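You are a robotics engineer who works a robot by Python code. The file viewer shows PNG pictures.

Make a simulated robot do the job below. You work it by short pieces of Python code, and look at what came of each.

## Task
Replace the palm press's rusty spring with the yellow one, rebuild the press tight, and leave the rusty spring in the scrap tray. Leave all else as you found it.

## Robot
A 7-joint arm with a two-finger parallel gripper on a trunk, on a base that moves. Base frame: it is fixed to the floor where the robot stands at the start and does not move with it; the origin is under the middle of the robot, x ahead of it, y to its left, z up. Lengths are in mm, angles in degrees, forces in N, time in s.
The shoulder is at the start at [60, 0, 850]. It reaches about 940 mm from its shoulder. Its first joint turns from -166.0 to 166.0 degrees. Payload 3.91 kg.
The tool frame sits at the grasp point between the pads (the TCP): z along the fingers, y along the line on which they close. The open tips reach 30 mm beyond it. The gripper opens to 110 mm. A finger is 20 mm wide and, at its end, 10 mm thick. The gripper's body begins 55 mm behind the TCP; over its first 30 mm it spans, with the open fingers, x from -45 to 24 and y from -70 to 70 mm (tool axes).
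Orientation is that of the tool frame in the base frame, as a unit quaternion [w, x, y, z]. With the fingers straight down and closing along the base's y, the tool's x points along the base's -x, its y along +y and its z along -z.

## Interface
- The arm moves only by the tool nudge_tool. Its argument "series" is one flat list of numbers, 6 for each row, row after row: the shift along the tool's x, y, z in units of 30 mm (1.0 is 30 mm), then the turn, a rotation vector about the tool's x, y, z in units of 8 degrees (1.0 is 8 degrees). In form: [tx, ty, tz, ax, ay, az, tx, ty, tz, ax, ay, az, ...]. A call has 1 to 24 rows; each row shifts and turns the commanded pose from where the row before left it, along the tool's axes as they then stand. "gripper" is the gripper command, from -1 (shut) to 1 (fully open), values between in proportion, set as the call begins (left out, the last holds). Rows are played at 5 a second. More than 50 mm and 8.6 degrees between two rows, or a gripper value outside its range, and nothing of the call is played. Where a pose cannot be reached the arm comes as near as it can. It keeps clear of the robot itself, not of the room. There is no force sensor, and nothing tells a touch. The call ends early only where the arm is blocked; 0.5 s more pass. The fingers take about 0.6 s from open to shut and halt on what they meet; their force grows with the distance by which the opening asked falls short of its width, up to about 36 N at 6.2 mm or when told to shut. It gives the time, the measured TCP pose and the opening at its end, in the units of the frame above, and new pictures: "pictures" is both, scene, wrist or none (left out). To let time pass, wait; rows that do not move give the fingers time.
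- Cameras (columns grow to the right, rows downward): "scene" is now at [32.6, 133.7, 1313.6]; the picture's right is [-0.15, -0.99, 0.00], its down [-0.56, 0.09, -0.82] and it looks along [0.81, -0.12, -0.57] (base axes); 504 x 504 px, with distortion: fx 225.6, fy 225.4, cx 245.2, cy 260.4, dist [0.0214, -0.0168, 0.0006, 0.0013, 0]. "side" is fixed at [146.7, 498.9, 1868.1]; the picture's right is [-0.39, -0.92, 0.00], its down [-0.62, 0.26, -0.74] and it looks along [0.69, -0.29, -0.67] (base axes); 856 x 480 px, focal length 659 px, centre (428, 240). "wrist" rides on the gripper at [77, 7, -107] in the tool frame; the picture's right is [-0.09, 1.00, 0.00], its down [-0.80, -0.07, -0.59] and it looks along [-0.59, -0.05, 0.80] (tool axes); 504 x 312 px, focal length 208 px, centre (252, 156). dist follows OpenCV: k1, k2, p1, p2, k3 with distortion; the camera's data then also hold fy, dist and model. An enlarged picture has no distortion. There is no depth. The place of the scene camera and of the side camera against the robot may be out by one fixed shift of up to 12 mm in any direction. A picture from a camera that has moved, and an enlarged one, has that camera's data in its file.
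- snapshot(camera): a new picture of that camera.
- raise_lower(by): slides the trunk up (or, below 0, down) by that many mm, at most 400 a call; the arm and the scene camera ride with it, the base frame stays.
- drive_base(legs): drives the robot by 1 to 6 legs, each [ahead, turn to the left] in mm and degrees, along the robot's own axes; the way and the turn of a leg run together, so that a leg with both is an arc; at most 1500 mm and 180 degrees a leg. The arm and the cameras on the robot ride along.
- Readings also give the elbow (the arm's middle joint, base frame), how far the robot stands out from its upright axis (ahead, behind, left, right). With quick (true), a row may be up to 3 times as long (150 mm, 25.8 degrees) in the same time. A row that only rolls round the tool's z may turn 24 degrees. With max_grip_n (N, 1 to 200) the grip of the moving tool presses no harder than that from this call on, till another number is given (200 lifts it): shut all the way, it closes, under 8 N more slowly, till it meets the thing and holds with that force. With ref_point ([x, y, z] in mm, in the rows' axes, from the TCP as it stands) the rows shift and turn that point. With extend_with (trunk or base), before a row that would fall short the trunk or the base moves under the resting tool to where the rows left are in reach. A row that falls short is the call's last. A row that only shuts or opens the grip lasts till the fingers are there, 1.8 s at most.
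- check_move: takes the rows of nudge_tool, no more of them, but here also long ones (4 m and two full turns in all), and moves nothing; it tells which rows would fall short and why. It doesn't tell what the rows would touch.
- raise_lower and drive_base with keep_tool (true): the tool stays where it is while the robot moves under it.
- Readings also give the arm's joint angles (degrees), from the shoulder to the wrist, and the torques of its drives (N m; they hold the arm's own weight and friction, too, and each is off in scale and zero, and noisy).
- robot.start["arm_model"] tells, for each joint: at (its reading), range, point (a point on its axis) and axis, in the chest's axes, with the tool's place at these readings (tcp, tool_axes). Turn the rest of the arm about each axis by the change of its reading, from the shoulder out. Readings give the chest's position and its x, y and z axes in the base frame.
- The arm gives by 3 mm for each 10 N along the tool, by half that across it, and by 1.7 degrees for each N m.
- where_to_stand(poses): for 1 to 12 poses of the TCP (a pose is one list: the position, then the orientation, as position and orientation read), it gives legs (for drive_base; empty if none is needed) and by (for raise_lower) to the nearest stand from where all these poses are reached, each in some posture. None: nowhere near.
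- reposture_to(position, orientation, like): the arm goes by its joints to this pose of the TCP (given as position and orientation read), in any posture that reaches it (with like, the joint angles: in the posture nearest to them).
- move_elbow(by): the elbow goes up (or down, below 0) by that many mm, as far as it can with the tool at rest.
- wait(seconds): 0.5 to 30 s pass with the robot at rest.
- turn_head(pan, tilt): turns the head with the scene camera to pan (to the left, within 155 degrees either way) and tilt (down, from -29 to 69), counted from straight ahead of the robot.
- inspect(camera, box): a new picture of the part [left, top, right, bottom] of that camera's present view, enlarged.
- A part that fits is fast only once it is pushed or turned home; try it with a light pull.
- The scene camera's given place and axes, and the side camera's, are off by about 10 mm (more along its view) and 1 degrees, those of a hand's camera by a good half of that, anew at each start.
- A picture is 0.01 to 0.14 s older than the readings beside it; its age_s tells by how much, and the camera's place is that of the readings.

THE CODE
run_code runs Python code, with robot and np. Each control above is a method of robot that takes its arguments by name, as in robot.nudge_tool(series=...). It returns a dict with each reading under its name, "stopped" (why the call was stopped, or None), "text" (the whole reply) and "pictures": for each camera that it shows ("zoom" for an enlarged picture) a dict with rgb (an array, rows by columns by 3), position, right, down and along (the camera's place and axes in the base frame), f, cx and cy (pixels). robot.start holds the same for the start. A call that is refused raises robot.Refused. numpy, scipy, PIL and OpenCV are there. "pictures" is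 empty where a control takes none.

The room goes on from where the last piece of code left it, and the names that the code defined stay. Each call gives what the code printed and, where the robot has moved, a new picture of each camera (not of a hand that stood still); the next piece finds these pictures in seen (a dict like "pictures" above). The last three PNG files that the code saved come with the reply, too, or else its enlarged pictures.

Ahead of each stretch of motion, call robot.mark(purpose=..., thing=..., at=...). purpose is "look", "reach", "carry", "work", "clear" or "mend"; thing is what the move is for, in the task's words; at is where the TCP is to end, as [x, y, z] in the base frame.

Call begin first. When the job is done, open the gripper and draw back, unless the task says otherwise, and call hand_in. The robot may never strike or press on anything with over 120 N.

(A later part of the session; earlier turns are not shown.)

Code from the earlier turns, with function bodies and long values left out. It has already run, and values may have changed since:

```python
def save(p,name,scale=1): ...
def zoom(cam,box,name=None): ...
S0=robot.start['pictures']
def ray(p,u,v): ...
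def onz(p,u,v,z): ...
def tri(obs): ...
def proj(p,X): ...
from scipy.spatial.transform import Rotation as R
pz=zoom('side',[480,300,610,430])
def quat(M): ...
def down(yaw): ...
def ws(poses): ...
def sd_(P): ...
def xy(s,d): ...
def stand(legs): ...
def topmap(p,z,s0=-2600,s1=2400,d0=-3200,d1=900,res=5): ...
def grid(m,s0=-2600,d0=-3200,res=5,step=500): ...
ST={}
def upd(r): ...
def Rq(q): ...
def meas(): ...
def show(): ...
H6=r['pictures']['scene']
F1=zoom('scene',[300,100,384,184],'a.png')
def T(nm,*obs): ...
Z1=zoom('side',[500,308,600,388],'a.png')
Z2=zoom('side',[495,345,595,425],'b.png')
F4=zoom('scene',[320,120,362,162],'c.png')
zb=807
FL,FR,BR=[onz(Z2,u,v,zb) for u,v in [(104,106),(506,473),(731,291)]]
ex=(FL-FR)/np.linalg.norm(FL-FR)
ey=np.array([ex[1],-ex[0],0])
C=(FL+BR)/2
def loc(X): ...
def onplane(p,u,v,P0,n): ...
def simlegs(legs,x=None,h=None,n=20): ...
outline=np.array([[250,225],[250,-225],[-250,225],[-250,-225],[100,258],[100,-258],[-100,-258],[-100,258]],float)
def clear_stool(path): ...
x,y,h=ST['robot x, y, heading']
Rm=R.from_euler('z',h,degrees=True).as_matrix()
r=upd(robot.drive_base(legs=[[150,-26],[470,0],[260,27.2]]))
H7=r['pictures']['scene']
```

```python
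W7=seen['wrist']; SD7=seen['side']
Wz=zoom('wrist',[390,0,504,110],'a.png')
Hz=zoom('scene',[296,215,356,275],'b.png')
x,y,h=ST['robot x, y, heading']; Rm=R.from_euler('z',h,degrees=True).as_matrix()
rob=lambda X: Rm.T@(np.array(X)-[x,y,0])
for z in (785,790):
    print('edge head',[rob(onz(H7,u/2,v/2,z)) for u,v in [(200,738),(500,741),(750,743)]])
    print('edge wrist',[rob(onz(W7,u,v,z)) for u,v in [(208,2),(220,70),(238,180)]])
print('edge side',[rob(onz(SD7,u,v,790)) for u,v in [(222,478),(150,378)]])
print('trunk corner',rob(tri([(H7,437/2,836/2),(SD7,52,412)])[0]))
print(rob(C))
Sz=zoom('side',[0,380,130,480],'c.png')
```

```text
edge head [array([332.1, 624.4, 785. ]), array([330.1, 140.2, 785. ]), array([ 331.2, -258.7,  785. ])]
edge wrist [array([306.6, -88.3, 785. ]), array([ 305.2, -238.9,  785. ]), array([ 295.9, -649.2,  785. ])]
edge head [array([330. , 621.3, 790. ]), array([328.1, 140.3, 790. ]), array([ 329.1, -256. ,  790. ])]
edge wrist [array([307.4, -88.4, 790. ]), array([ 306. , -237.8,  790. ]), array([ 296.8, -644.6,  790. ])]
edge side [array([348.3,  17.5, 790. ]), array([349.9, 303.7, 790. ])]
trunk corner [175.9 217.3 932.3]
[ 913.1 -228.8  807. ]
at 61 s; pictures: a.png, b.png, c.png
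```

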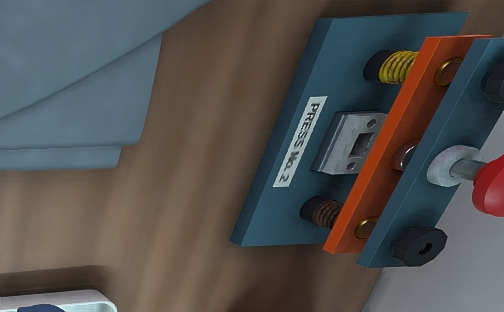

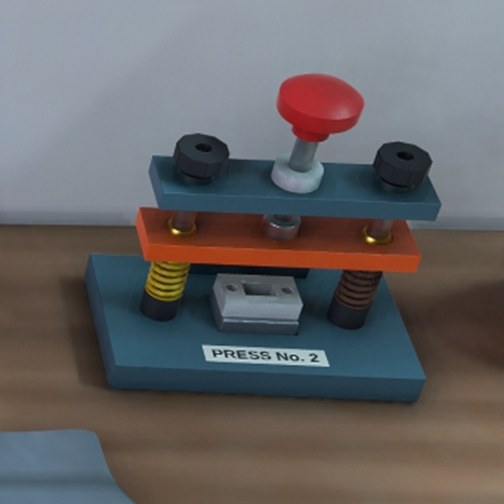

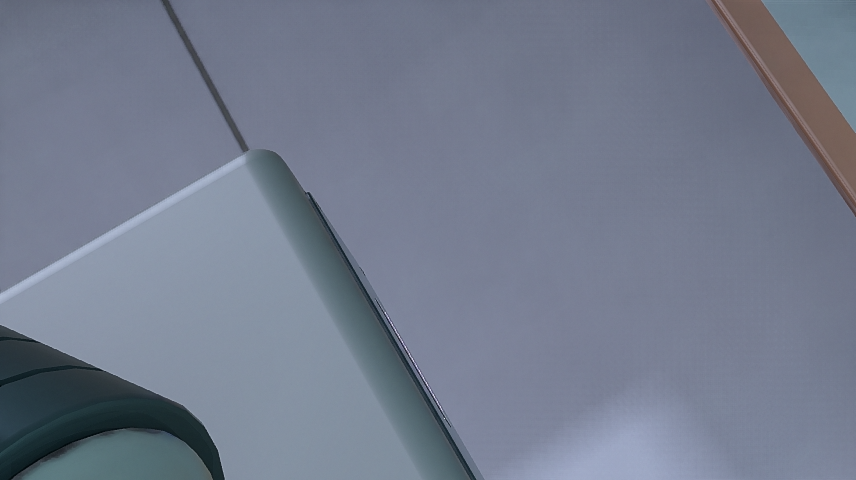

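```python
Wa=zoom('wrist',[100,0,260,100],'a.png')
Sb=zoom('side',[190,260,350,400],'b.png')
Hb=zoom('scene',[370,170,480,280],'c.png')
P,M=meas()
for sy in (1,-1):
  for sx in (1,-1):
    X=P+M@np.array([10*sx,55*sy,30]); print(sx,sy,proj(Sb,X),proj(Hb,X),proj(W7,X))
T('FLtop',(Hz,110,370),(Wz,332,18));T('FRtop',(Hz,425,380),(Wz,241,246));T('nutR',(Hz,406,155),(Wz,426,248))
T('FLtop',(Hz,110,370),(Z2,104,106));T('FRtop',(Hz,425,380),(Z2,506,473));T('nutR',(Hz,406,155),(Z1,565,299))
```

```text
1 1 [[536.7 264.5]] [[ 91.4 265.4]] [[330.3 112.5]]
-1 1 [[568.7 298.1]] [[132.2 266. ]] [[326.7 136.8]]
1 -1 [[254.6 436.8]] [[210.7 414.1]] [[177.5 124.5]]
-1 -1 [[284.8 475.5]] [[259.4 415. ]] [[185.1 147.1]]
FLtop [827.3  94.2 815.5] sd [494.1 511.7] [3.7, 3.7]
FRtop [659.1  50.  823.3] sd [320.7 498.4] [4.5, 4.5]
nutR [704.    3.3 934.9] sd [347.8 557.2] [2.9, 2.9]
FLtop [836.2  76.5 813.2] sd [496.7 531.3] [9.6, 9.6]
FRtop [665.6  27.2 815.4] sd [319.3 522. ] [8.7, 8.7]
nutR [710.3 -12.3 934.6] sd [348.7 574. ] [8.6, 8.6]
at 61 s; pictures: a.png, b.png, c.png
```

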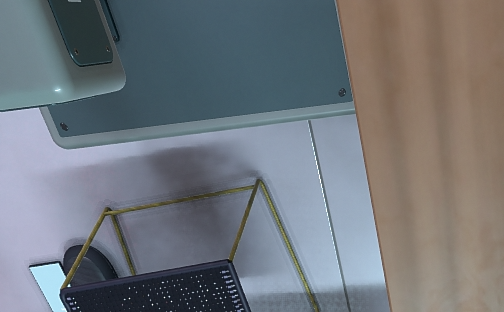

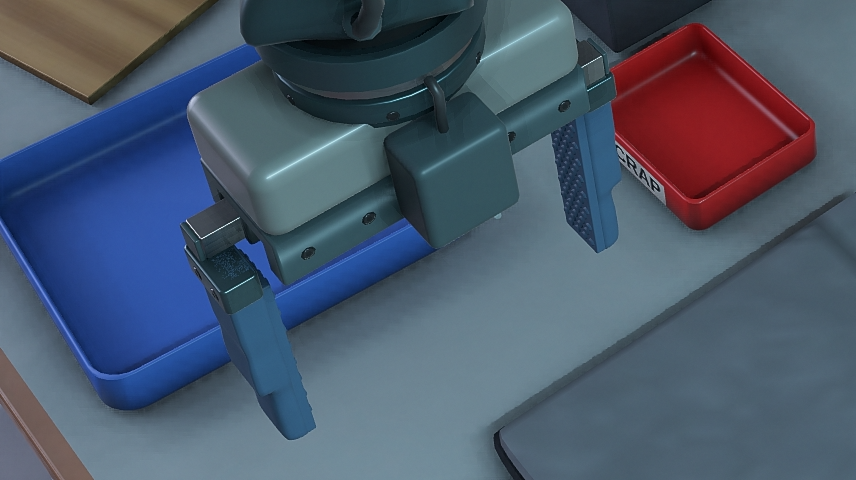

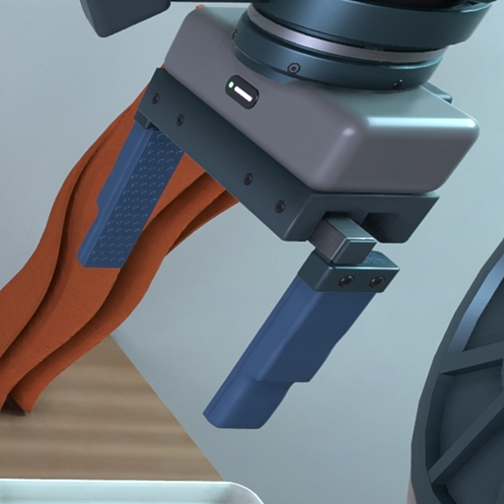

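```python
np.set_printoptions(precision=4,suppress=True,linewidth=170)
def camM(p): return np.stack([p['right'],p['down'],p['along']],1).astype(float)
def intool(p,P,M): return M.T@(p['position']-P), M.T@camM(p)
print(intool(S0['wrist'],np.array(robot.start['position']),Rq(robot.start['orientation'])))
P,M=meas(); print(intool(W7,P,M)); print(intool(Wa,P,M)); print(ST['orientation'])
AM=robot.start['arm_model']
def fk(q,chest=None,cax=None):
    if chest is None: chest=np.array(ST['chest position']); cax=np.array(ST['chest axes']).T
    Tm=np.eye(4); pts=[]
    for i in range(7):
        a=np.array(AM['axis'][i]);a=a/np.linalg.norm(a);p=np.array(AM['point'][i])
        pts.append(Tm[:3,:3]@p+Tm[:3,3])
        Rr=R.from_rotvec(a*np.radians(q[i]-AM['at'][i])).as_matrix()
        Tj=np.eye(4);Tj[:3,:3]=Rr;Tj[:3,3]=p-Rr@p; Tm=Tm@Tj
    Pt=Tm[:3,:3]@np.array(AM['tcp'])+Tm[:3,3]; Mt=Tm[:3,:3]@np.array(AM['tool_axes']).T
    return chest+cax@Pt, cax@Mt, [chest+cax@p for p in pts]
Pf,Mf,pts=fk(ST['joint angles']); print(Pf,P,np.degrees(R.from_matrix(M.T@Mf).as_rotvec()))
for i in range(3):
    r=robot.snapshot(camera='wrist'); print(r['text'][:200], r['pictures']['wrist']['position'], r['pictures']['wrist']['along'])
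np.set_printoptions(precision=1,suppress=True,linewidth=170)
print('trunk front wrist',[rob(onz(Wa,u,v,925)) for u,v in [(110,5),(126,85)]],'edge',[rob(onz(Wa,u,v,788)) for u,v in [(337,2),(390,310)]])
```

```text
(array([  77.8,    6.8, -108.9]), array([[-0.0883, -0.8021, -0.5907],
       [ 0.9961, -0.0719, -0.0515],
       [-0.0011, -0.5929,  0.8052]]))
(array([  76.7259,    5.6942, -105.5809]), array([[-0.0868, -0.801 , -0.5922],
       [ 0.9963, -0.0691, -0.0526],
       [ 0.0012, -0.5947,  0.804 ]]))
(array([  76.7259,    5.6942, -105.5809]), array([[-0.0868, -0.801 , -0.5922],
       [ 0.9963, -0.0691, -0.0526],
       [ 0.0012, -0.5947,  0.804 ]]))
[-0.001, 0.987, 0.163, 0.002]
[ 653.017   489.9487 1277.2352] [ 653.5  488.8 1277.9] [ 0.0846 -0.0164  0.0053]
taken [ 727.6  507.8 1383.8] [-0.5748 -0.1385 -0.8065]
taken [ 727.6  507.8 1383.8] [-0.5748 -0.1385 -0.8065]
taken [ 727.6  507.8 1383.8] [-0.5748 -0.1385 -0.8065]
trunk front wrist [array([200.8, -77.6, 925. ]), array([ 193.5, -115.9,  925. ])] edge [array([305.9, -85.8, 788. ]), array([ 302.1, -321.2,  788. ])]
at 61 s; pictures: none, as the robot has not moved
```

```python
WL=zoom('wrist',[105,110,205,210],'a.png')
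WR=zoom('wrist',[305,95,425,195],'b.png')
SF=zoom('side',[195,315,255,395],'c.png')
print(WL['f'],WL['cx'],WL['cy'],WR['f'],WR['cx'],WR['cy'])
```

```text
647.4 554.6 143.5 647.4 -100.6 190.3
at 61 s; pictures: a.png, b.png, c.png
```

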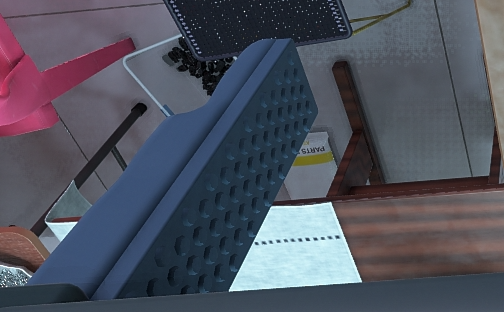

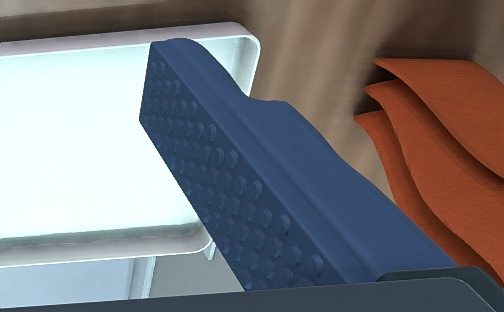

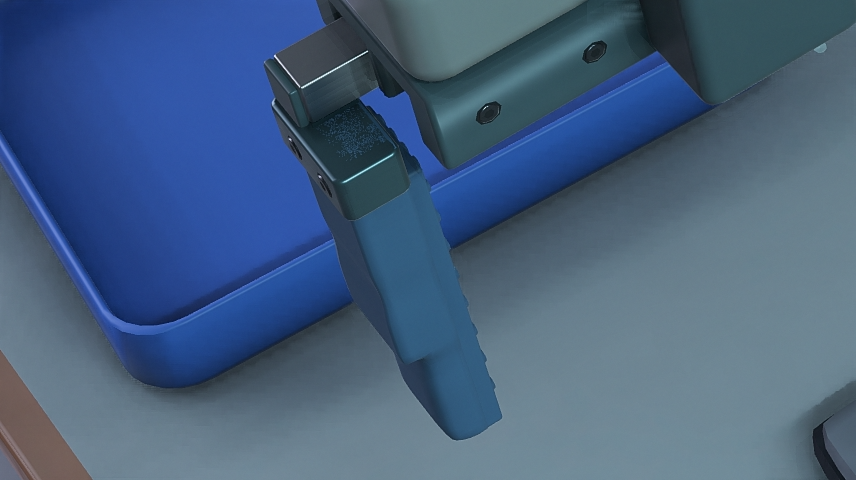

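```python
from scipy.optimize import least_squares
def orth(M): U,_,Vt=np.linalg.svd(M); return U@Vt
rv=lambda v: R.from_rotvec(np.radians(v)).as_matrix()
MP=np.array([77.,6.7,-107.]); MR=orth(intool(S0['wrist'],np.array(robot.start['position']),Rq(robot.start['orientation']))[1]+intool(W7,*meas())[1])
def pix(p,c):
    if p.get('dist') is not None:
        x,y=c[0]/c[2],c[1]/c[2];k1,k2,p1,p2,k3=p['dist'];r2=x*x+y*y;f=1+k1*r2+k2*r2*r2+k3*r2**3
        return np.array([p['cx']+p['f']*(x*f+2*p1*x*y+p2*(r2+2*x*x)),p['cy']+p['fy']*(y*f+p1*(r2+2*y*y)+2*p2*x*y)])
    return np.array([p['cx']+p['f']*c[0]/c[2],p['cy']+p['f']*c[1]/c[2]])
class BA:
    def __init__(s): s.v={}; s.pr={}; s.res=[]
    def par(s,n,x0,sig=None):
        if n not in s.v:
            s.v[n]=np.atleast_1d(np.array(x0,float)).copy()
            if sig is not None: s.pr[n]=(s.v[n].copy(),np.array(sig,float))
    def add(s,name,f): s.res.append((name,f))
    def solve(s,verbose=True,free=None):
        ks=[k for k in s.v if free is None or k in free]; sz=[len(s.v[k]) for k in ks]; ix=np.cumsum([0]+sz)
        def un(x):
            v=dict(s.v); v.update({k:x[ix[i]:ix[i+1]] for i,k in enumerate(ks)}); return v
        def F(x):
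            v=un(x); return np.concatenate([np.atleast_1d(f(v)) for n,f in s.res]+[(v[k]-m)/sg for k,(m,sg) in s.pr.items()])
        o=least_squares(F,np.concatenate([s.v[k] for k in ks]),loss='soft_l1',f_scale=2.0,x_scale=1.0)
        s.v=un(o.x); 
        try: cov=np.linalg.inv(o.jac.T@o.jac); sg=np.sqrt(np.diag(cov)); s.sig={k:sg[ix[i]:ix[i+1]] for i,k in enumerate(ks)}
        except Exception: s.sig={}
        if verbose:
            print('cost',round(o.cost,1),'n',len(o.fun))
            for n,f in s.res:
                e=np.atleast_1d(f(s.v))
                if np.abs(e).max()>2.2: print('  big',n,e)
ba=BA()
ba.par('side',np.zeros(6),[12,12,14,1,1,1]); ba.par('scene',np.zeros(6),[10,10,14,1,1,1]); ba.par('wrist',np.zeros(6),[5,5,8,.6,.6,.6])
ba.par('fing',[10,56,30],[.5,.7,.3])
def campose(v,p,cam,fr):
    Pc=np.array(p['position'],float); Mc=orth(camM(p))
    if fr is not None: d=v['n_'+fr]; Pc=Pc+d[:3]; Mc=rv(d[3:])@Mc
    d=v[cam]; return Pc+Mc@d[:3], Mc@rv(d[3:])
def toolpose(v,p,fr):
    d=v['n_'+fr]; Pc=np.array(p['position'],float)+d[:3]; Mc=rv(d[3:])@orth(camM(p))
    Mt=Mc@MR.T; return Pc-Mt@MP, Mt
def frame(fr,sig=(0.8,0.8,0.8,.12,.12,.12)): ba.par('n_'+fr,np.zeros(6),sig)
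def ob(name,p,cam,fr,Xf,u,v_,sig=1.0):
    if fr is not None: frame(fr)
    def f(v):
        Pc,Mc=campose(v,p,cam,fr); return (pix(p,Mc.T@(Xf(v)-Pc))-[u,v_])/sig
    ba.add(name,f)
def obt(name,p,Xf,u,v_,sig=1.0):
    def f(v):
        d=v['wrist']; Pc=MP+MR@d[:3]; Mc=MR@rv(d[3:]); return (pix(p,Mc.T@(Xf(v)-Pc))-[u,v_])/sig
    ba.add(name,f)
def tip(sx,sy): return lambda v: v['fing']*[sx,sy,1]
def tipw(sx,sy,p,fr):
    def f(v): Pt,Mt=toolpose(v,p,fr); return Pt+Mt@(v['fing']*[sx,sy,1])
    return f
frame('w7');frame('h7');frame('h6',(2,2,1,.12,.12,.3))
obt('t1',WL,tip(1,-1),291,39,1.5);obt('t2',WL,tip(-1,-1),318,113,1.5);obt('t3',WR,tip(1,1),151,42,1.5);obt('t4',WR,tip(-1,1),139,120,1.5)
ob('ts1',SF,'side',None,tipw(-1,-1,W7,'w7'),502,418,4)
ob('ts2',Sb,'side',None,tipw(-1,1,W7,'w7'),597,253,2); ob('ts3',Sb,'side',None,tipw(1,1,W7,'w7'),566,220,2)
ob('th1',Hb,'scene','h7',tipw(1,1,W7,'w7'),85,267,2);ob('th2',Hb,'scene','h7',tipw(-1,1,W7,'w7'),121,267,2);ob('th3',Hb,'scene','h7',tipw(1,-1,W7,'w7'),203,413,2)
# press model: origin at centre of base top, x to the left post, y to the wall
ba.par('press0',[770,10,812,16.3]); 
ba.par('base',[90,52.5,18]);ba.par('bar',[77.5,18,98,84]);ba.par('plate',[77.5,18,61,47]);ba.par('nut',[56,118.5])
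def PL(pn,f):
    def g(v):
        q=v[pn];c,s=np.cos(np.radians(q[3])),np.sin(np.radians(q[3]));l=f(v)
        return np.array([q[0]+c*l[0]+s*l[1],q[1]+s*l[0]-c*l[1],q[2]+l[2]])
    return g
def pt(pn,k,sx,sy,lo=False):
    if k=='base': return PL(pn,lambda v:[sx*v[k][0],sy*v[k][1],-v[k][2] if lo else 0])
    if k=='nut': return PL(pn,lambda v:[sx*v[k][0],0,v[k][1]])
    return PL(pn,lambda v:[sx*v[k][0],sy*v[k][1],v[k][3] if lo else v[k][2]])
def obs_press(pn,p,cam,fr,lst,sig=1.5):
    for k,sx,sy,lo,u,v_ in lst: ob(f'{pn}{cam}{fr}{k}{sx}{sy}{lo}',p,cam,fr,pt(pn,k,sx,sy,lo),u,v_,sig)
obs_press('press0',Z2,'side',None,[('base',1,-1,0,104,106),('base',1,-1,1,104,136),('base',-1,-1,0,506,473),('base',-1,1,0,731,291),('base',-1,1,1,725,320),('plate',-1,-1,0,581,267),('plate',-1,-1,1,578,291),('plate',-1,1,0,660,203)],2)
obs_press('press0',Z1,'side',None,[('bar',1,-1,0,202,105),('bar',1,-1,1,201,127),('bar',-1,-1,0,566,417),('bar',-1,-1,1,562,440),('bar',-1,1,0,650,354),('plate',1,-1,0,192,180),('nut',1,0,0,296,77),('nut',-1,0,0,565,299)],2)
obs_press('press0',Hz,'scene','h7',[('base',1,-1,0,110,370),('base',1,-1,1,108,389),('base',-1,-1,0,425,380),('base',-1,-1,1,418,401),('base',1,1,0,88,254),('bar',1,1,0,152,155),('bar',1,-1,0,161,191),('bar',-1,-1,0,441,201),('bar',-1,-1,1,436,220),('plate',-1,-1,0,421,254),('plate',-1,-1,1,416,272),('plate',1,-1,0,147,245),('nut',1,0,0,203,147),('nut',-1,0,0,406,155)],2)
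obs_press('press0',Wz,'wrist','w7',[('base',1,-1,0,332,18),('base',1,-1,1,318,18),('base',-1,-1,0,241,246),('base',-1,-1,1,229,240),('base',1,1,0,468,12),('plate',1,-1,0,439,36),('plate',-1,-1,0,334,254),('plate',-1,-1,1,323,249),('bar',-1,-1,0,369,268),('bar',-1,-1,1,356,264),('nut',-1,0,0,426,248)],1.5)
obs_press('press0',F4,'scene','h6',[('base',-1,-1,0,408,399),('base',-1,-1,1,402,431),('base',1,1,0,57,340),('bar',-1,-1,0,424,192),('bar',-1,-1,1,418,215),('plate',-1,-1,0,403,262),('plate',-1,-1,1,398,285),('nut',1,0,0,188,141),('nut',-1,0,0,387,144)],3)
ba.solve()
for k in ba.v: print(k,ba.v[k],ba.sig[k])
print(sd_(ba.v['press0']))
```

```text
cost 18.6 n 159
side [ -2.    5.6 -13.9  -0.6  -0.4  -0. ] [3.8 3.3 6.1 0.2 0.2 0.2]
scene [-5.6  1.1 -4.5 -0.   0.6 -0. ] [4.  2.9 4.6 0.2 0.2 0.2]
wrist [-0.2  1.2 10.4  0.4  0.6  0.4] [0.7 0.7 1.3 0.2 0.2 0.1]
fing [ 9.7 55.9 30. ] [0.2 0.5 0.3]
n_w7 [ 0.  -0.1 -0.   0.  -0.   0. ] [0.8 0.8 0.8 0.1 0.1 0.1]
n_h7 [ 0.   0.  -0.1  0.1  0.  -0. ] [0.8 0.8 0.8 0.1 0.1 0.1]
n_h6 [-0.   0.   0.2 -0.1  0.   0. ] [2.  2.  1.  0.1 0.1 0.2]
press0 [751.8  15.4 815.2  16.4] [2.4 4.2 5.2 0.3]
base [88.4 52.  16.1] [0.8 0.5 0.7]
bar [76.  17.8 99.2 87.7] [0.7 0.4 1.1 1.1]
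plate [76.2 17.8 62.7 51.1] [0.7 0.4 0.9 1. ]
nut [ 55.1 118.3] [0.5 1.2]
[396.9 561.4]
at 61 s; pictures: none, as the robot has not moved
```

```python
def cor(p,cam,fr=None):
    Pc,Mc=campose(ba.v,p,cam,fr); q=dict(p); q.update(position=Pc,right=Mc[:,0],down=Mc[:,1],along=Mc[:,2]); return q
ZT=799
H7c=cor(H7,'scene','h7');Wac=cor(Wa,'wrist','w7');SDc=cor(SD7,'side');Szc=cor(Sz,'side')
print('edge head',[rob(onz(H7c,u/2,v/2,ZT)) for u,v in [(200,738),(500,741),(750,743)]])
print('edge wrist',[rob(onz(Wac,u,v,ZT)) for u,v in [(337,2),(390,310)]])
print('edge side',[rob(onz(Szc,u,v,ZT)) for u,v in [(716,0),(855,205)]])
print('trunk',[rob(onz(Wac,u,v,918)) for u,v in [(110,5),(126,85)]],[rob(onz(Szc,u,v,918)) for u,v in [(283,157),(480,478)]], rob(onz(H7c,300,416.5,922)))
print('stool',[rob(onz(Wac,u,v,5)) for u,v in [(260,181),(107,210)]], 'base side',[rob(onz(Wac,u,v,267)) for u,v in [(60,147),(350,112)]])
print('press',rob(ba.v['press0'][:3]))
print('shelf',tri([(H7c,758/2,800/2),(cor(H6,'scene','h6'),798/2,461/2)]), [rob(onz(H7c,250,797/2,z)) for z in (400,430,460)])
for nm,(u,v) in dict(clothFL=(537,632),clothFR=(690,636),clothBL=(530,533),blueFR=(443,708),blueFL=(326,700),blueBR=(463,590),scrap=(479,545),spring=(211,641),matFR=(586,730),boardFR=(317,657),trayL=(727,560)).items():
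    X=onz(H7c,u/2,v/2,ZT+10); print(nm,X,sd_(X))
```

```text
edge head [array([323.5, 613.4, 799. ]), array([319.4, 139.1, 799. ]), array([ 318.6, -254.6,  799. ])]
edge wrist [array([316. , -90.6, 799. ]), array([ 312.7, -317.7,  799. ])]
edge side [array([318.6, 276.9, 799. ]), array([316.3, 150.2, 799. ])]
trunk [array([207.3, -82.7, 918. ]), array([ 200.2, -120.7,  918. ])] [array([166.1, 212.5, 918. ]), array([169.4,  49.2, 918. ])] [168.5  29.4 922. ]
stool [array([ -23.3, -322.4,    5. ]), array([-340.5, -342.4,    5. ])] base side [array([-229. , -203.6,  267. ]), array([ 220.1, -203.6,  267. ])]
press [ 881.1 -245.7  815.2]
shelf (array([396.4, 516.4, 551.3]), [50.2, 50.2]) [array([359.5, 130.5, 400. ]), array([350.6, 131.2, 430. ]), array([341.7, 132. , 460. ])]
clothFL [921.6 466.  809. ] [704.8 191.1]
clothFR [650.2 375.9 809. ] [418.9 187.5]
clothBL [1008.4  209.5  809. ] [702.9 461.9]
blueFR [1028.5  660.2  809. ] [869.4  42.7]
blueFL [1217.2  713.5  809. ] [1065.1   54. ]
blueBR [1091.2  420.3  809. ] [850.1 289.9]
scrap [1106.3  287.3  809. ] [820.9 420.5]
spring [1482.7  689.   809. ] [1308.1  164. ]
matFR [800.7 615.3 809. ] [639.5  10.5]
boardFR [1279.5  651.2  809. ] [1103.6  133.3]
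trayL [579.5 143.8 809. ] [276.1 383.7]
at 61 s; pictures: none, as the robot has not moved
```

```python
from scipy.spatial.transform import Slerp
CMD={}
LOG=[]
def sync():
    P,M=meas(); Pf,Mf,_=fk(ST['joint angles'])
    CMD['P']=0.6*P+0.4*Pf; CMD['M']=orth(0.5*M+0.5*Mf)
def rows_from(poses,P=None,M=None):
    if P is None: P,M=CMD['P'],CMD['M']
    rows=[]
    for Pn,Mn in poses:
        rows.append(list(M.T@(Pn-P)/30)+list(np.degrees(R.from_matrix(M.T@Mn).as_rotvec())/8)); P,M=Pn,Mn
    return rows
def flat(rows): return [round(float(x),5) for r in rows for x in r]
def ang(A,B): return np.degrees(np.linalg.norm(R.from_matrix(A.T@B).as_rotvec()))
def path(wps,step=40,rot=8.0,blend=25,ease=True):
    """wps: list of (P,M or None); rounded corners, eased ends"""
    Ps=[CMD['P']];Ms=[CMD['M']]
    for w in wps:
        Ps.append(np.array(w[0],float)); Ms.append(Ms[-1] if w[1] is None else w[1])
    cost=[max(np.linalg.norm(Ps[i+1]-Ps[i])/step,ang(Ms[i],Ms[i+1])/rot,1e-6) for i in range(len(wps))]
    u=np.concatenate([[0],np.cumsum(cost)]); sl=Slerp(u,R.from_matrix(np.array(Ms))); Ps=np.array(Ps)
    lin=lambda t: np.array([np.interp(t,u,Ps[:,k]) for k in range(3)])
    def pos(t):
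        for i in range(1,len(u)-1):
            L0=np.linalg.norm(Ps[i]-Ps[i-1]);L1=np.linalg.norm(Ps[i+1]-Ps[i])
            if min(L0,L1)<1e-3: continue
            b=min(blend,0.5*L0,0.5*L1); t0=u[i]-cost[i-1]*b/L0; t1=u[i]+cost[i]*b/L1
            if b>0 and t0<t<t1:
                a=0.5*(t-t0)/(u[i]-t0) if t<u[i] else 0.5+0.5*(t-u[i])/(t1-u[i])
                return (1-a)**2*lin(t0)+2*a*(1-a)*Ps[i]+a*a*lin(t1)
        return lin(t)
    U=u[-1]
    if ease and U>1.2:
        n=int(np.ceil(U+1.0)); w=np.ones(n); w[0]=0.6; w[-1]=0.4
    else: n=max(1,int(np.ceil(U-1e-6))); w=np.ones(n)
    ts=np.minimum(np.cumsum(w)/w.sum()*U,U)
    return [(pos(t),sl(t).as_matrix()) for t in ts]
def play(poses,**kw):
    r=None
    for i in range(0,len(poses),24):
        ch=poses[i:i+24]; k=dict(kw)
        if i+24<len(poses): k.pop('pictures',None)
        r=upd(robot.nudge_tool(series=flat(rows_from(ch)),**k))
        CMD['P'],CMD['M']=ch[-1][0].copy(),ch[-1][1].copy()
        P,M=meas(); e=P-CMD['P']; er=np.degrees(R.from_matrix(M@CMD['M'].T).as_rotvec())
        LOG.append((ST['clock'],CMD['P'].copy(),CMD['M'].copy(),e,er,ST['width'],ST['joint torques']))
        print('t',ST['clock'],'cmd',CMD['P'],'err',e,'rot',er,'w',ST['width'],'q',ST['joint angles'],'tq',ST['joint torques'],'cz',ST['chest position'][2])
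        if r['stopped'] or 'short' in r['text']:
            print('STOP',r['text']); raise RuntimeError('stopped')
    return r
def go(wps,step=40,rot=8.0,blend=25,ease=True,**kw): return play(path(wps,step,rot,blend,ease),**kw)
def gw(mm): return mm/55.-1
def hold(n=1,**kw): return play([(CMD['P'],CMD['M'])]*n,**kw)
def chk(wps):
    poses=[];M=CMD['M']
    for w in wps: M=M if w[1] is None else w[1]; poses.append((np.array(w[0],float),M))
    print(robot.check_move(series=flat(rows_from(poses)))['text'])
def axes(q):
    c,s=np.cos(np.radians(q[3])),np.sin(np.radians(q[3])); return np.array([c,s,0]),np.array([s,-c,0]),np.array([0,0,1.])
def W(q,l): ex,ey,ez=axes(q); return np.array(q[:3])+l[0]*ex+l[1]*ey+l[2]*ez
def bargrasp(q,th=35,lean=0,back=0,e=14):
    ex,ey,ez=axes(q); c,s=np.cos(np.radians(th)),np.sin(np.radians(th))
    M=np.stack([c*ex-s*ez,ey,-s*ex-c*ez],1); M=R.from_rotvec(ex*np.radians(lean)).as_matrix()@M
    return W(q,[0,0,93.3])+M[:,2]*(e-30-back),M
robot.mark(purpose='reach',thing='palm press',at=[round(float(v)) for v in bargrasp(ba.v['press0'])[0]])
r=upd(robot.drive_base(legs=[[125,0]])); show(); sync()
q0=ba.v['press0']
for lean in (0,-3):
    Pg,Mg=bargrasp(q0,lean=lean); print(Pg,Mg[:,2].round(2).tolist(),'wrist dist',np.linalg.norm(Pg-205*Mg[:,2]-fk(ST['joint angles'])[2][1]))
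    chk([bargrasp(q0,lean=lean,back=70),(Pg,Mg),(Pg+[0,0,60],Mg)])
```

```text
t 62.4 stop None tcp [694.9, 372.6, 1277.0] sd [460.1 205.2] w 110.0 q [-25.9, -0.3, -54.0, 93.7, -0.1, 86.7, 63.1] base sd [ 641.3 -200.3] h -70.2 chest z 1085.0
[760.6  18.  921.6] [-0.55, -0.16, -0.82] wrist dist 714.8846380388527
every row is in reach
[760.4  18.7 921.6] [-0.54, -0.2, -0.82] wrist dist 705.4729926270603
every row is in reach
at 62 s; pictures: scene, wrist, side
```

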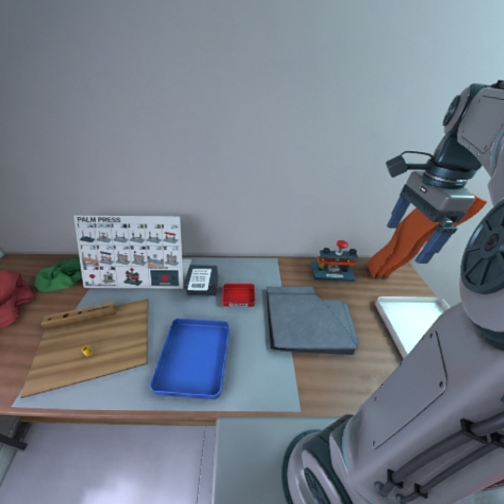

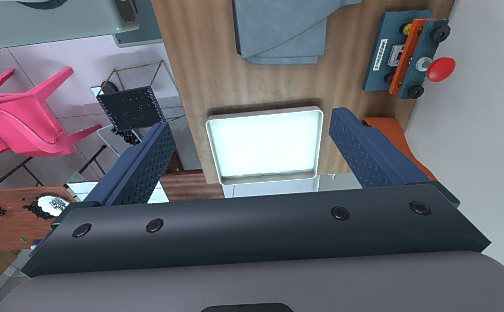

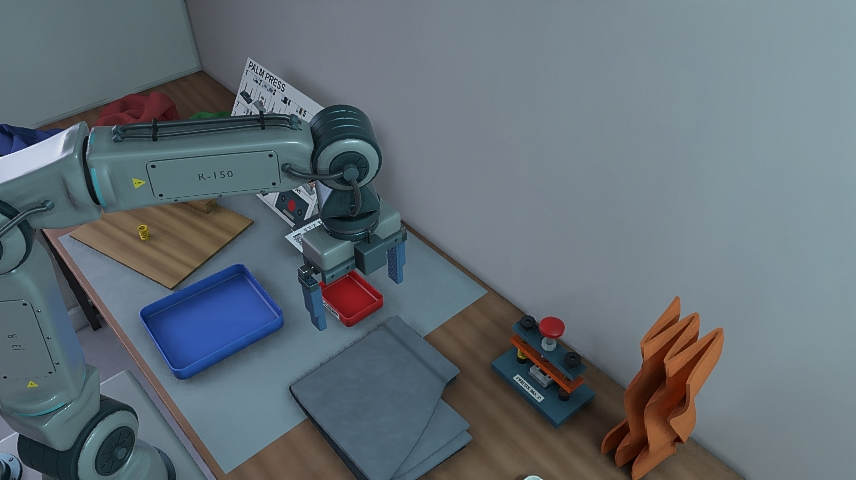

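```python
Pp,Mp=bargrasp(q0,back=62)
r=go([(Pp+np.array([10,25,70]),Mp),(Pp,Mp)],step=48,blend=60,gripper=gw(70))
W8=robot.snapshot(camera='wrist')['pictures']['wrist']
W8a=zoom('wrist',[150,10,360,140],'a.png')
S8=zoom('side',[480,290,620,430],'b.png')
H8=zoom('scene',[295,215,375,295],'c.png')
```

```text
t 65.3 cmd [794.7  28.1 972.4] err [ 1.2  0.3 -1.5] rot [-0.  -0.3 -0.1] w 69.8 q [-6.0, 72.2, -45.3, 38.7, 8.5, 71.5, 81.6] tq [-1.05, -28.48, -4.26, -5.68, -0.56, -0.12, -0.23] cz 1085.0
at 65 s; pictures: scene, wrist, side, a.png, b.png, c.png
```

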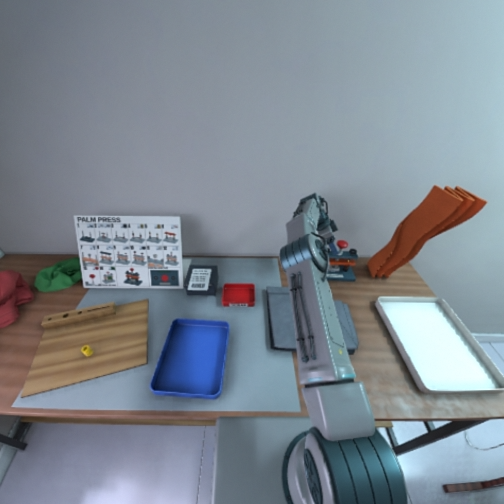

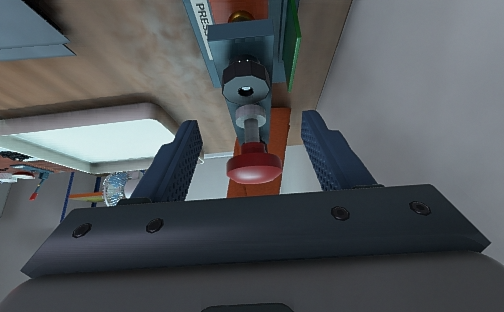

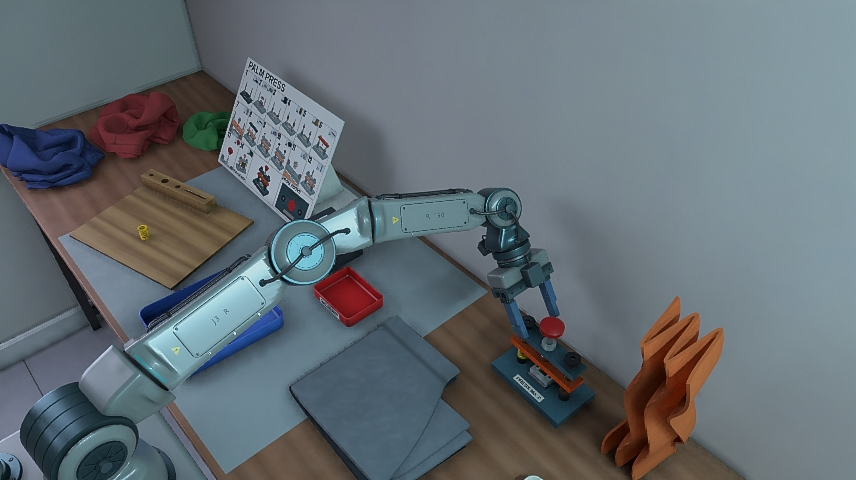

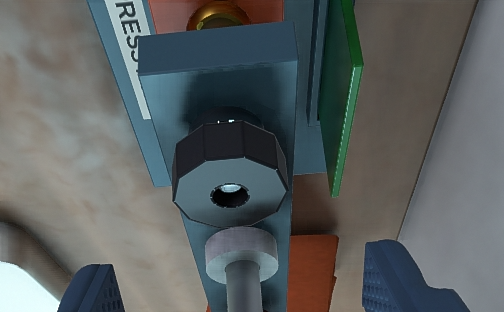

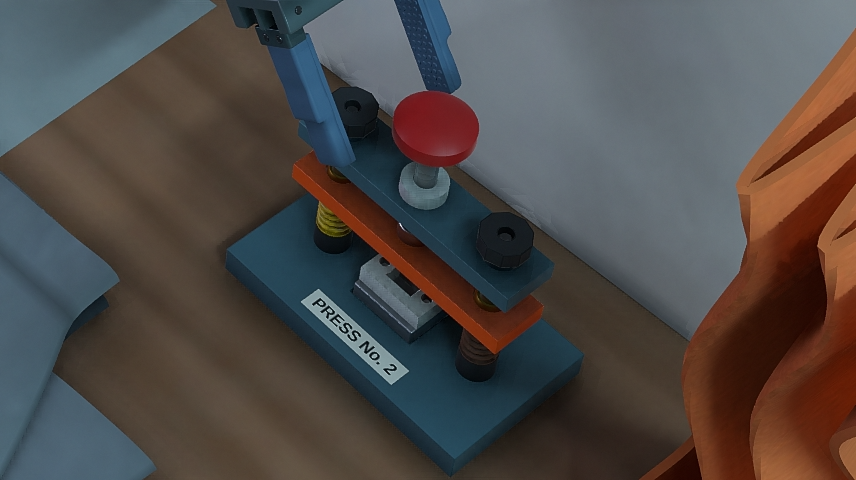

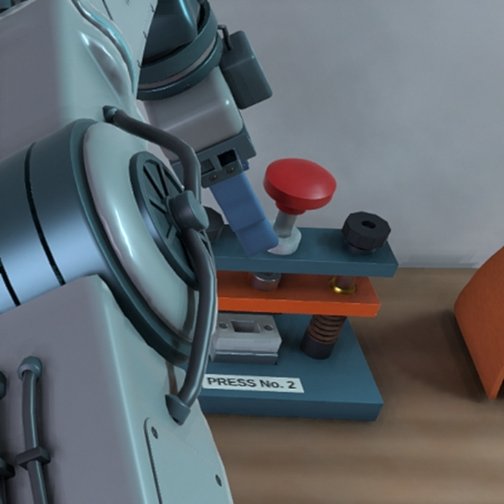

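```python
obs_press('press0',W8a,'wrist','w8',[('bar',1,-1,0,139,74),('bar',1,1,0,298,61),('bar',1,-1,1,138,37),('bar',1,1,1,295,22),('nut',1,0,0,229,194),('base',-1,-1,0,153,187)],1.5)
def tipo(sx,sy,w): return lambda v: np.array([v['fing'][0]*sx,sy*(v['fing'][1]-55+w/2),v['fing'][2]])
def tipow(sx,sy,w,p,fr):
    def f(v): Pt,Mt=toolpose(v,p,fr); return Pt+Mt@tipo(sx,sy,w)(v)
    return f
obt('t81',W8a,tipo(1,-1,70),113,264,1.5);obt('t82',W8a,tipo(1,1,70),365,242,1.5)
ob('ts81',S8,'side',None,tipow(-1,-1,70,W8a,'w8'),355,160,2);ob('ts82',S8,'side',None,tipow(-1,1,70,W8a,'w8'),446,94,2)
obs_press('press0',H8,'scene','h8',[('base',-1,-1,0,384,402),('base',-1,-1,1,377,421),('bar',-1,-1,0,399,259),('bar',-1,-1,1,394,277),('plate',-1,-1,0,381,303),('plate',-1,-1,1,376,317),('nut',-1,0,0,369,224)],2)
ba.solve()
for k in ba.v: print(k,ba.v[k],ba.sig[k])
Pt,Mt=toolpose(ba.v,W8a,'w8'); print('tool seen',Pt,'cmd',CMD['P'],np.degrees(R.from_matrix(Mt@CMD['M'].T).as_rotvec()))
```

```text
cost 29.2 n 205
side [ -4.    9.  -14.6  -0.4  -0.2  -0. ] [3.4 2.7 3.7 0.1 0.2 0.2]
scene [-4.8  2.9 -2.9  0.2  0.6  0. ] [3.5 2.3 3.2 0.1 0.2 0.2]
wrist [-0.9  1.3 10.8  0.4  0.8  0.5] [0.5 0.5 0.9 0.2 0.2 0.1]
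fing [ 9.7 55.8 30. ] [0.2 0.3 0.3]
n_w7 [ 0.  -0.2  0.2 -0.  -0.  -0.1] [0.7 0.8 0.8 0.1 0.1 0.1]
n_h7 [ 0. -0. -0.  0. -0. -0.] [0.8 0.8 0.8 0.1 0.1 0.1]
n_h6 [ 0.  -0.1  0.1 -0.1  0.   0.1] [2.  2.  1.  0.1 0.1 0.1]
press0 [751.8  14.5 818.9  16.3] [0.9 0.9 1.3 0.2]
base [88.2 52.1 16.1] [0.3 0.3 0.7]
bar [75.8 17.8 98.8 87.3] [0.3 0.2 0.6 0.6]
plate [76.1 17.8 62.3 50.6] [0.3 0.4 0.7 0.8]
nut [ 55.2 117.2] [0.4 0.7]
n_w8 [ 0.   0.2 -0.2  0.  -0.   0.1] [0.8 0.8 0.8 0.1 0.1 0.1]
n_h8 [-0.   0.1 -0.1  0.  -0.  -0. ] [0.8 0.8 0.8 0.1 0.1 0.1]
tool seen [795.1  27.2 971.5] cmd [794.7  28.1 972.4] [ 0.  -0.2 -0. ]
at 65 s; pictures: none, as the robot has not moved
```

```python
q0=ba.v['press0'].copy(); Q_HOME=q0.copy()
Pg,Mg=bargrasp(q0); Pg=Pg+[0,0.5,0.5]
robot.mark(purpose='reach',thing='palm press',at=[round(float(v)) for v in Pg])
r=go([(Pg,Mg)],step=20,gripper=gw(56))
r=hold(1,gripper=-1)
G_HOME=(CMD['P'].copy(),CMD['M'].copy()); BASE_HOME=list(ST['robot x, y, heading'])
W9a=zoom('wrist',[130,40,380,195],'a.png')
S9=zoom('side',[480,290,620,430],'b.png')
H9=zoom('scene',[295,215,375,295],'c.png')
```

```text
t 66.5 cmd [760.6  17.6 925.8] err [ 0.3 -1.4  1.1] rot [-0.  -0.3  0. ] w 56.1 q [-2.2, 76.4, -44.3, 36.9, 8.9, 67.8, 81.2] tq [-0.19, -28.59, -4.3, -5.45, -0.53, -0.13, -0.24] cz 1085.0
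t 67.5 cmd [760.6  17.6 925.8] err [0.6 0.3 0.3] rot [-0.   0.  -0.2] w 36.0 q [-2.5, 76.3, -44.5, 37.3, 8.8, 67.7, 81.4] tq [-0.93, -29.13, -5.0, -6.1, -0.59, -0.93, -0.15] cz 1085.0
at 68 s; pictures: scene, wrist, side, a.png, b.png, c.png
```

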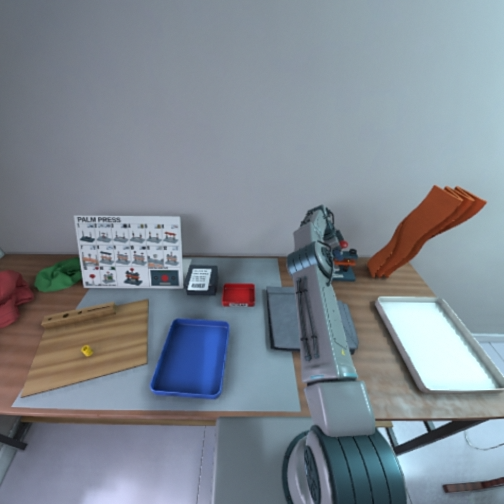

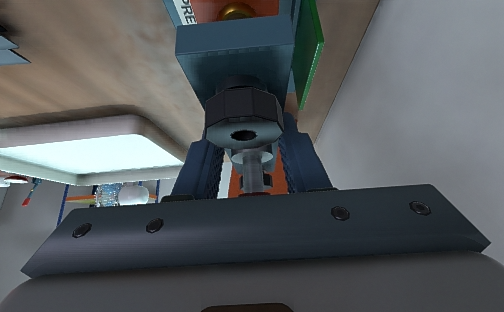

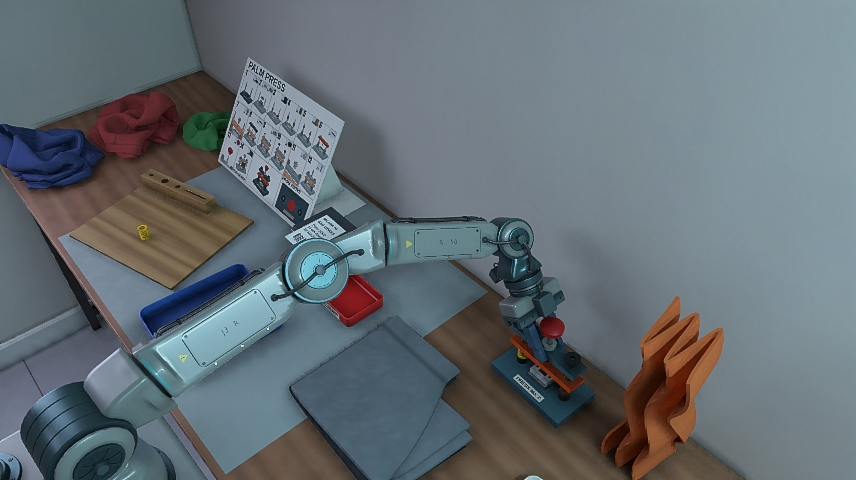

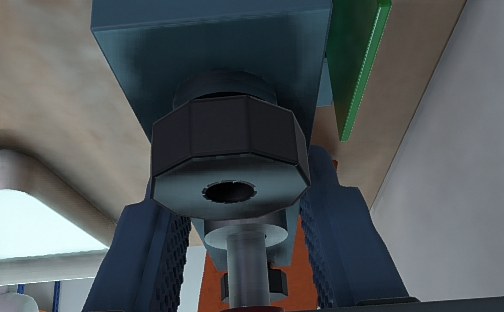

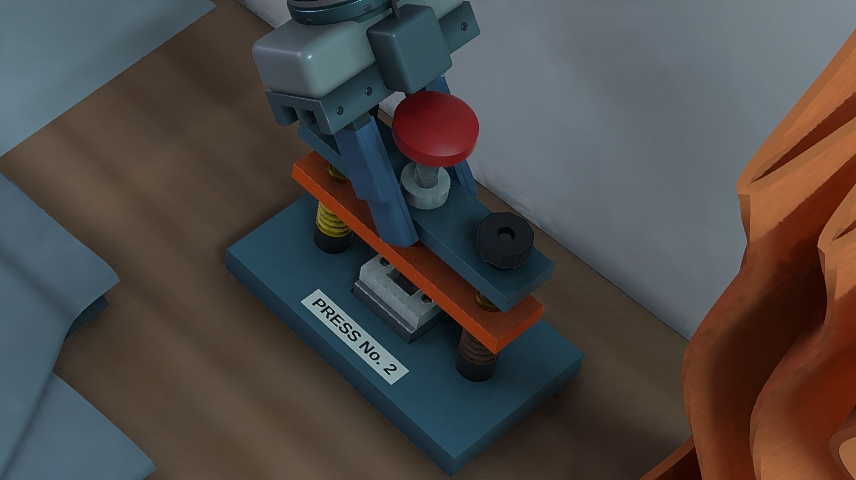

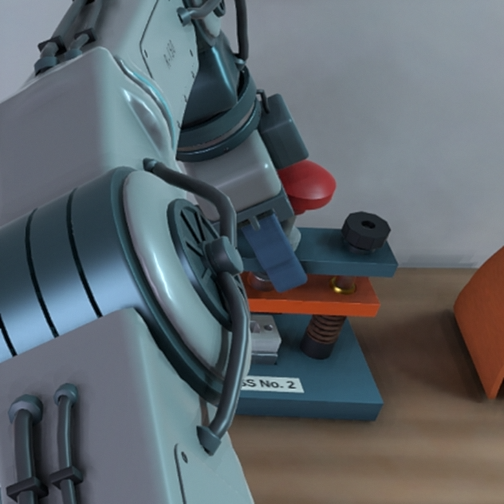

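```python
robot.mark(purpose='carry',thing='palm press',at=[round(float(v)) for v in list(xy(745,100))+[926]])
r=go([(CMD['P']+[0,0,15],None)],step=4)
W10a=zoom('wrist',[130,40,380,195],'a.png')
S10=zoom('side',[480,290,620,430],'b.png')
H10=zoom('scene',[295,215,375,295],'c.png')
```

```text
t 69.0 cmd [760.6  17.6 940.8] err [ -1.5  -1.1 -12.8] rot [ 0.7 -0.6 -0.1] w 36.0 q [-2.1, 75.8, -44.0, 37.2, 9.0, 68.3, 80.7] tq [0.1, -51.18, -13.16, -14.06, -4.28, -0.72, -0.14] cz 1085.5
at 69 s; pictures: scene, wrist, side, a.png, b.png, c.png
```

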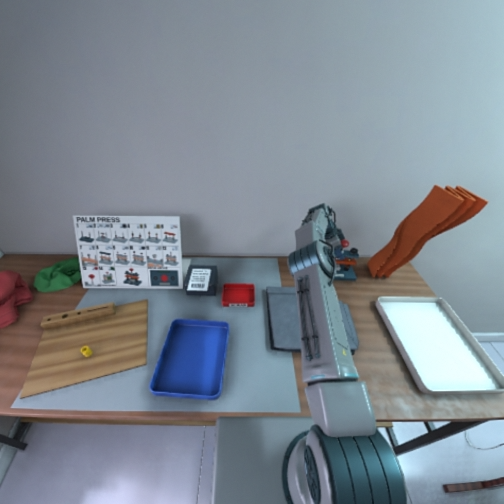

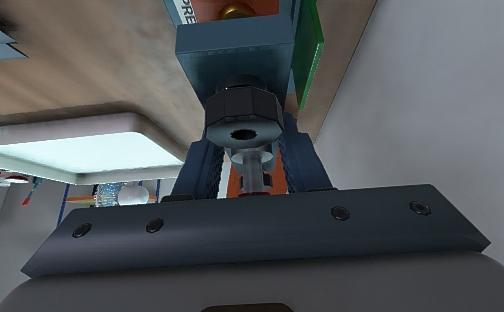

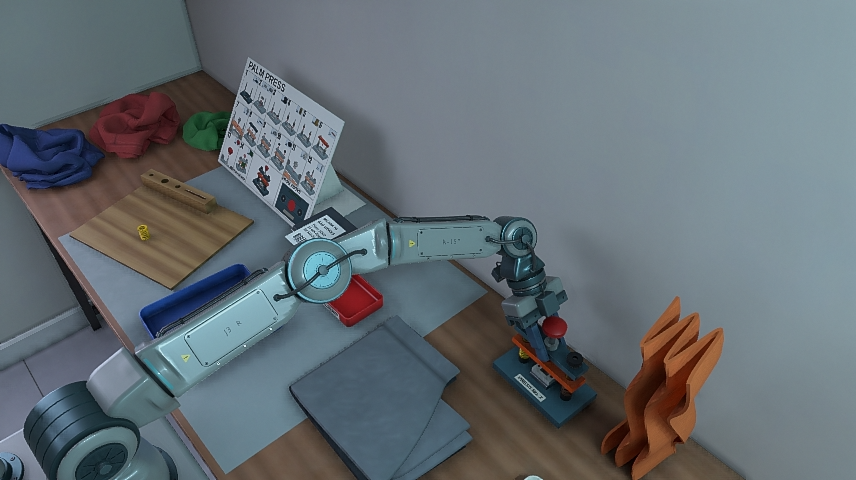

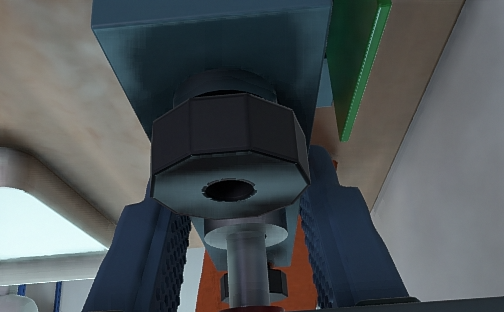

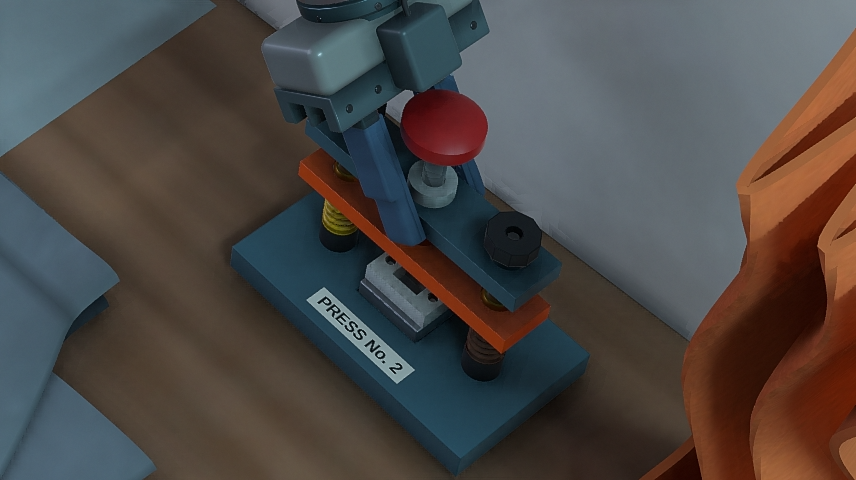

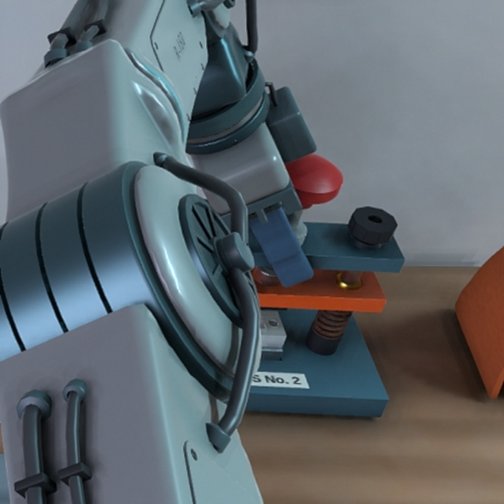

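```python
SDc=cor(S0['side'],'side'); H7c=cor(H7,'scene','h7')
print('cloth',tri([(SDc,290,385),(H7c,540/2,625/2)]),tri([(SDc,397,317),(H7c,531/2,533/2)]),tri([(SDc,459,370),(H7c,615/2,534/2)]))
qd=np.array(list(xy(742,92))+[Q_HOME[2]+1,19.1]); Pd,Md=bargrasp(qd); print(Pd)
chk([(CMD['P']+[0,0,50],None),(Pd+[0,0,65],Md),(Pd,Md)])
ex,ey,ez=axes(Q_HOME)
r=go([(CMD['P']+[0,0,52]-12*ey,None)],step=10)
W11a=zoom('wrist',[130,40,380,195],'a.png')
S11=zoom('side',[470,280,630,440],'b.png')
```

```text
cloth (array([915.5, 466.1, 834. ]), [3.2, 3.2]) (array([1002.7,  219. ,  822.5]), [0.8, 0.8]) (array([822.9, 159.4, 828.1]), [1.7, 1.7])
[932.9 574.9 926.3]
every row is in reach
t 72.0 cmd [757.2  29.1 992.8] err [-0.6 -0.3 -0.3] rot [ 0.3 -0.1 -0.1] w 36.0 q [-4.5, 68.5, -45.1, 43.3, 7.4, 69.2, 78.1] tq [-0.81, -50.54, -14.2, -14.55, -4.23, -1.01, -0.19] cz 1085.7
at 72 s; pictures: scene, wrist, side, a.png, b.png
```

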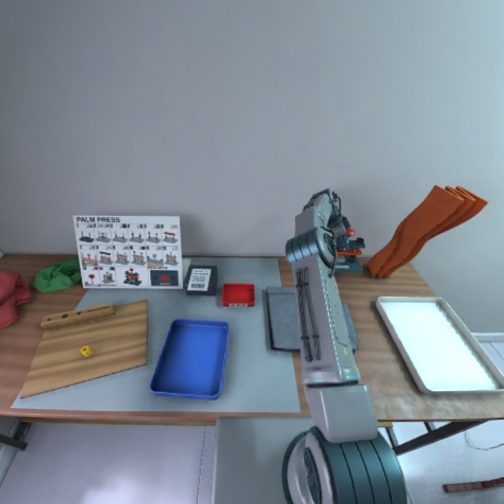

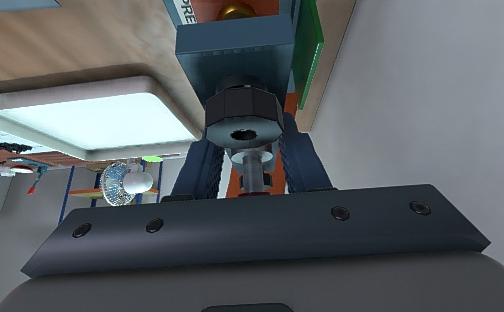

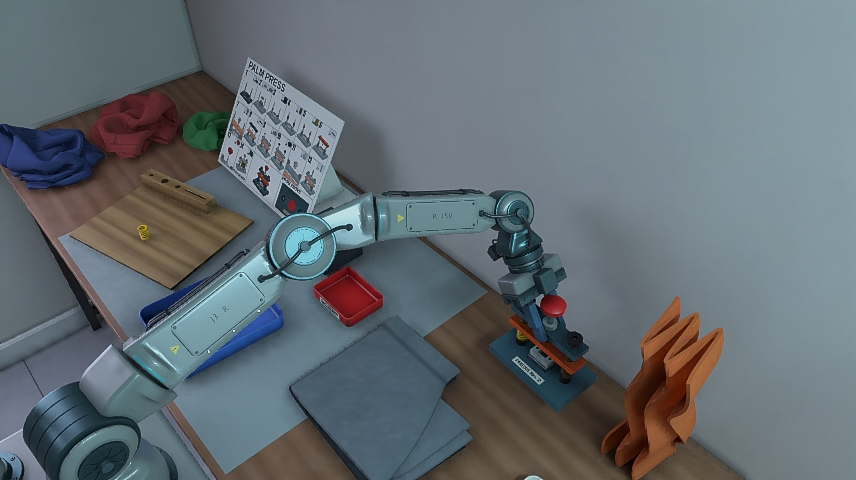

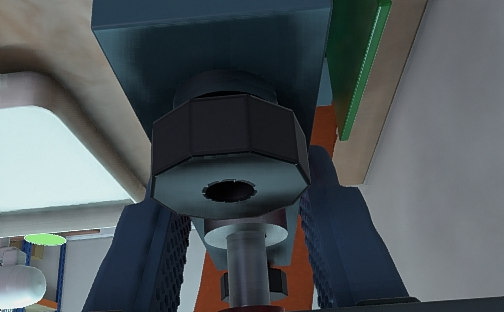

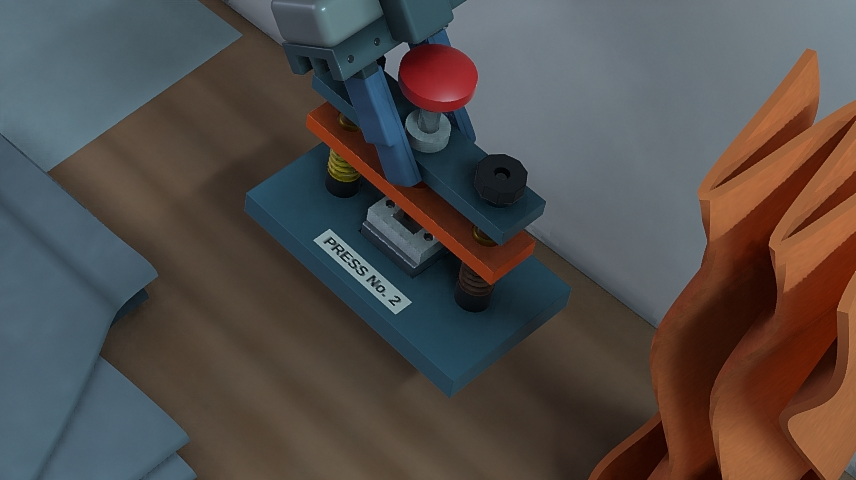

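```python
def basepose(): 
    x,y,h=ST['robot x, y, heading']; return np.array([x,y,0.]),R.from_euler('z',h,degrees=True).as_matrix()
r=upd(robot.drive_base(legs=[[-130,0]])); show(); sync()
print(CMD['P'])
r=go([(Pd+[0,0,66],Md),(Pd+[0,0,22],Md)],step=28,blend=18)
W12a=zoom('wrist',[130,40,380,195],'a.png')
S12=zoom('side',[170,320,370,480],'b.png')
```

```text
t 77.4 stop None tcp [711.0, 152.3, 992.3] sd [403.2 418.7] w 36.0 q [-4.5, 68.4, -45.1, 43.4, 7.4, 69.0, 78.1] base sd [ 637.5 -327.1] h -70.2 chest z 1085.2
[711.  152.2 992.5]
t 82.8 cmd [932.9 574.9 948.3] err [ 0.3  0.6 -3.3] rot [-0.1  0.  -0.2] w 36.0 q [-75.6, 43.6, -55.0, 120.5, 4.0, 47.7, 112.2] tq [-1.02, -22.05, -13.49, -7.14, -3.28, 1.91, -0.05] cz 1084.8
at 83 s; pictures: scene, wrist, side, a.png, b.png
```

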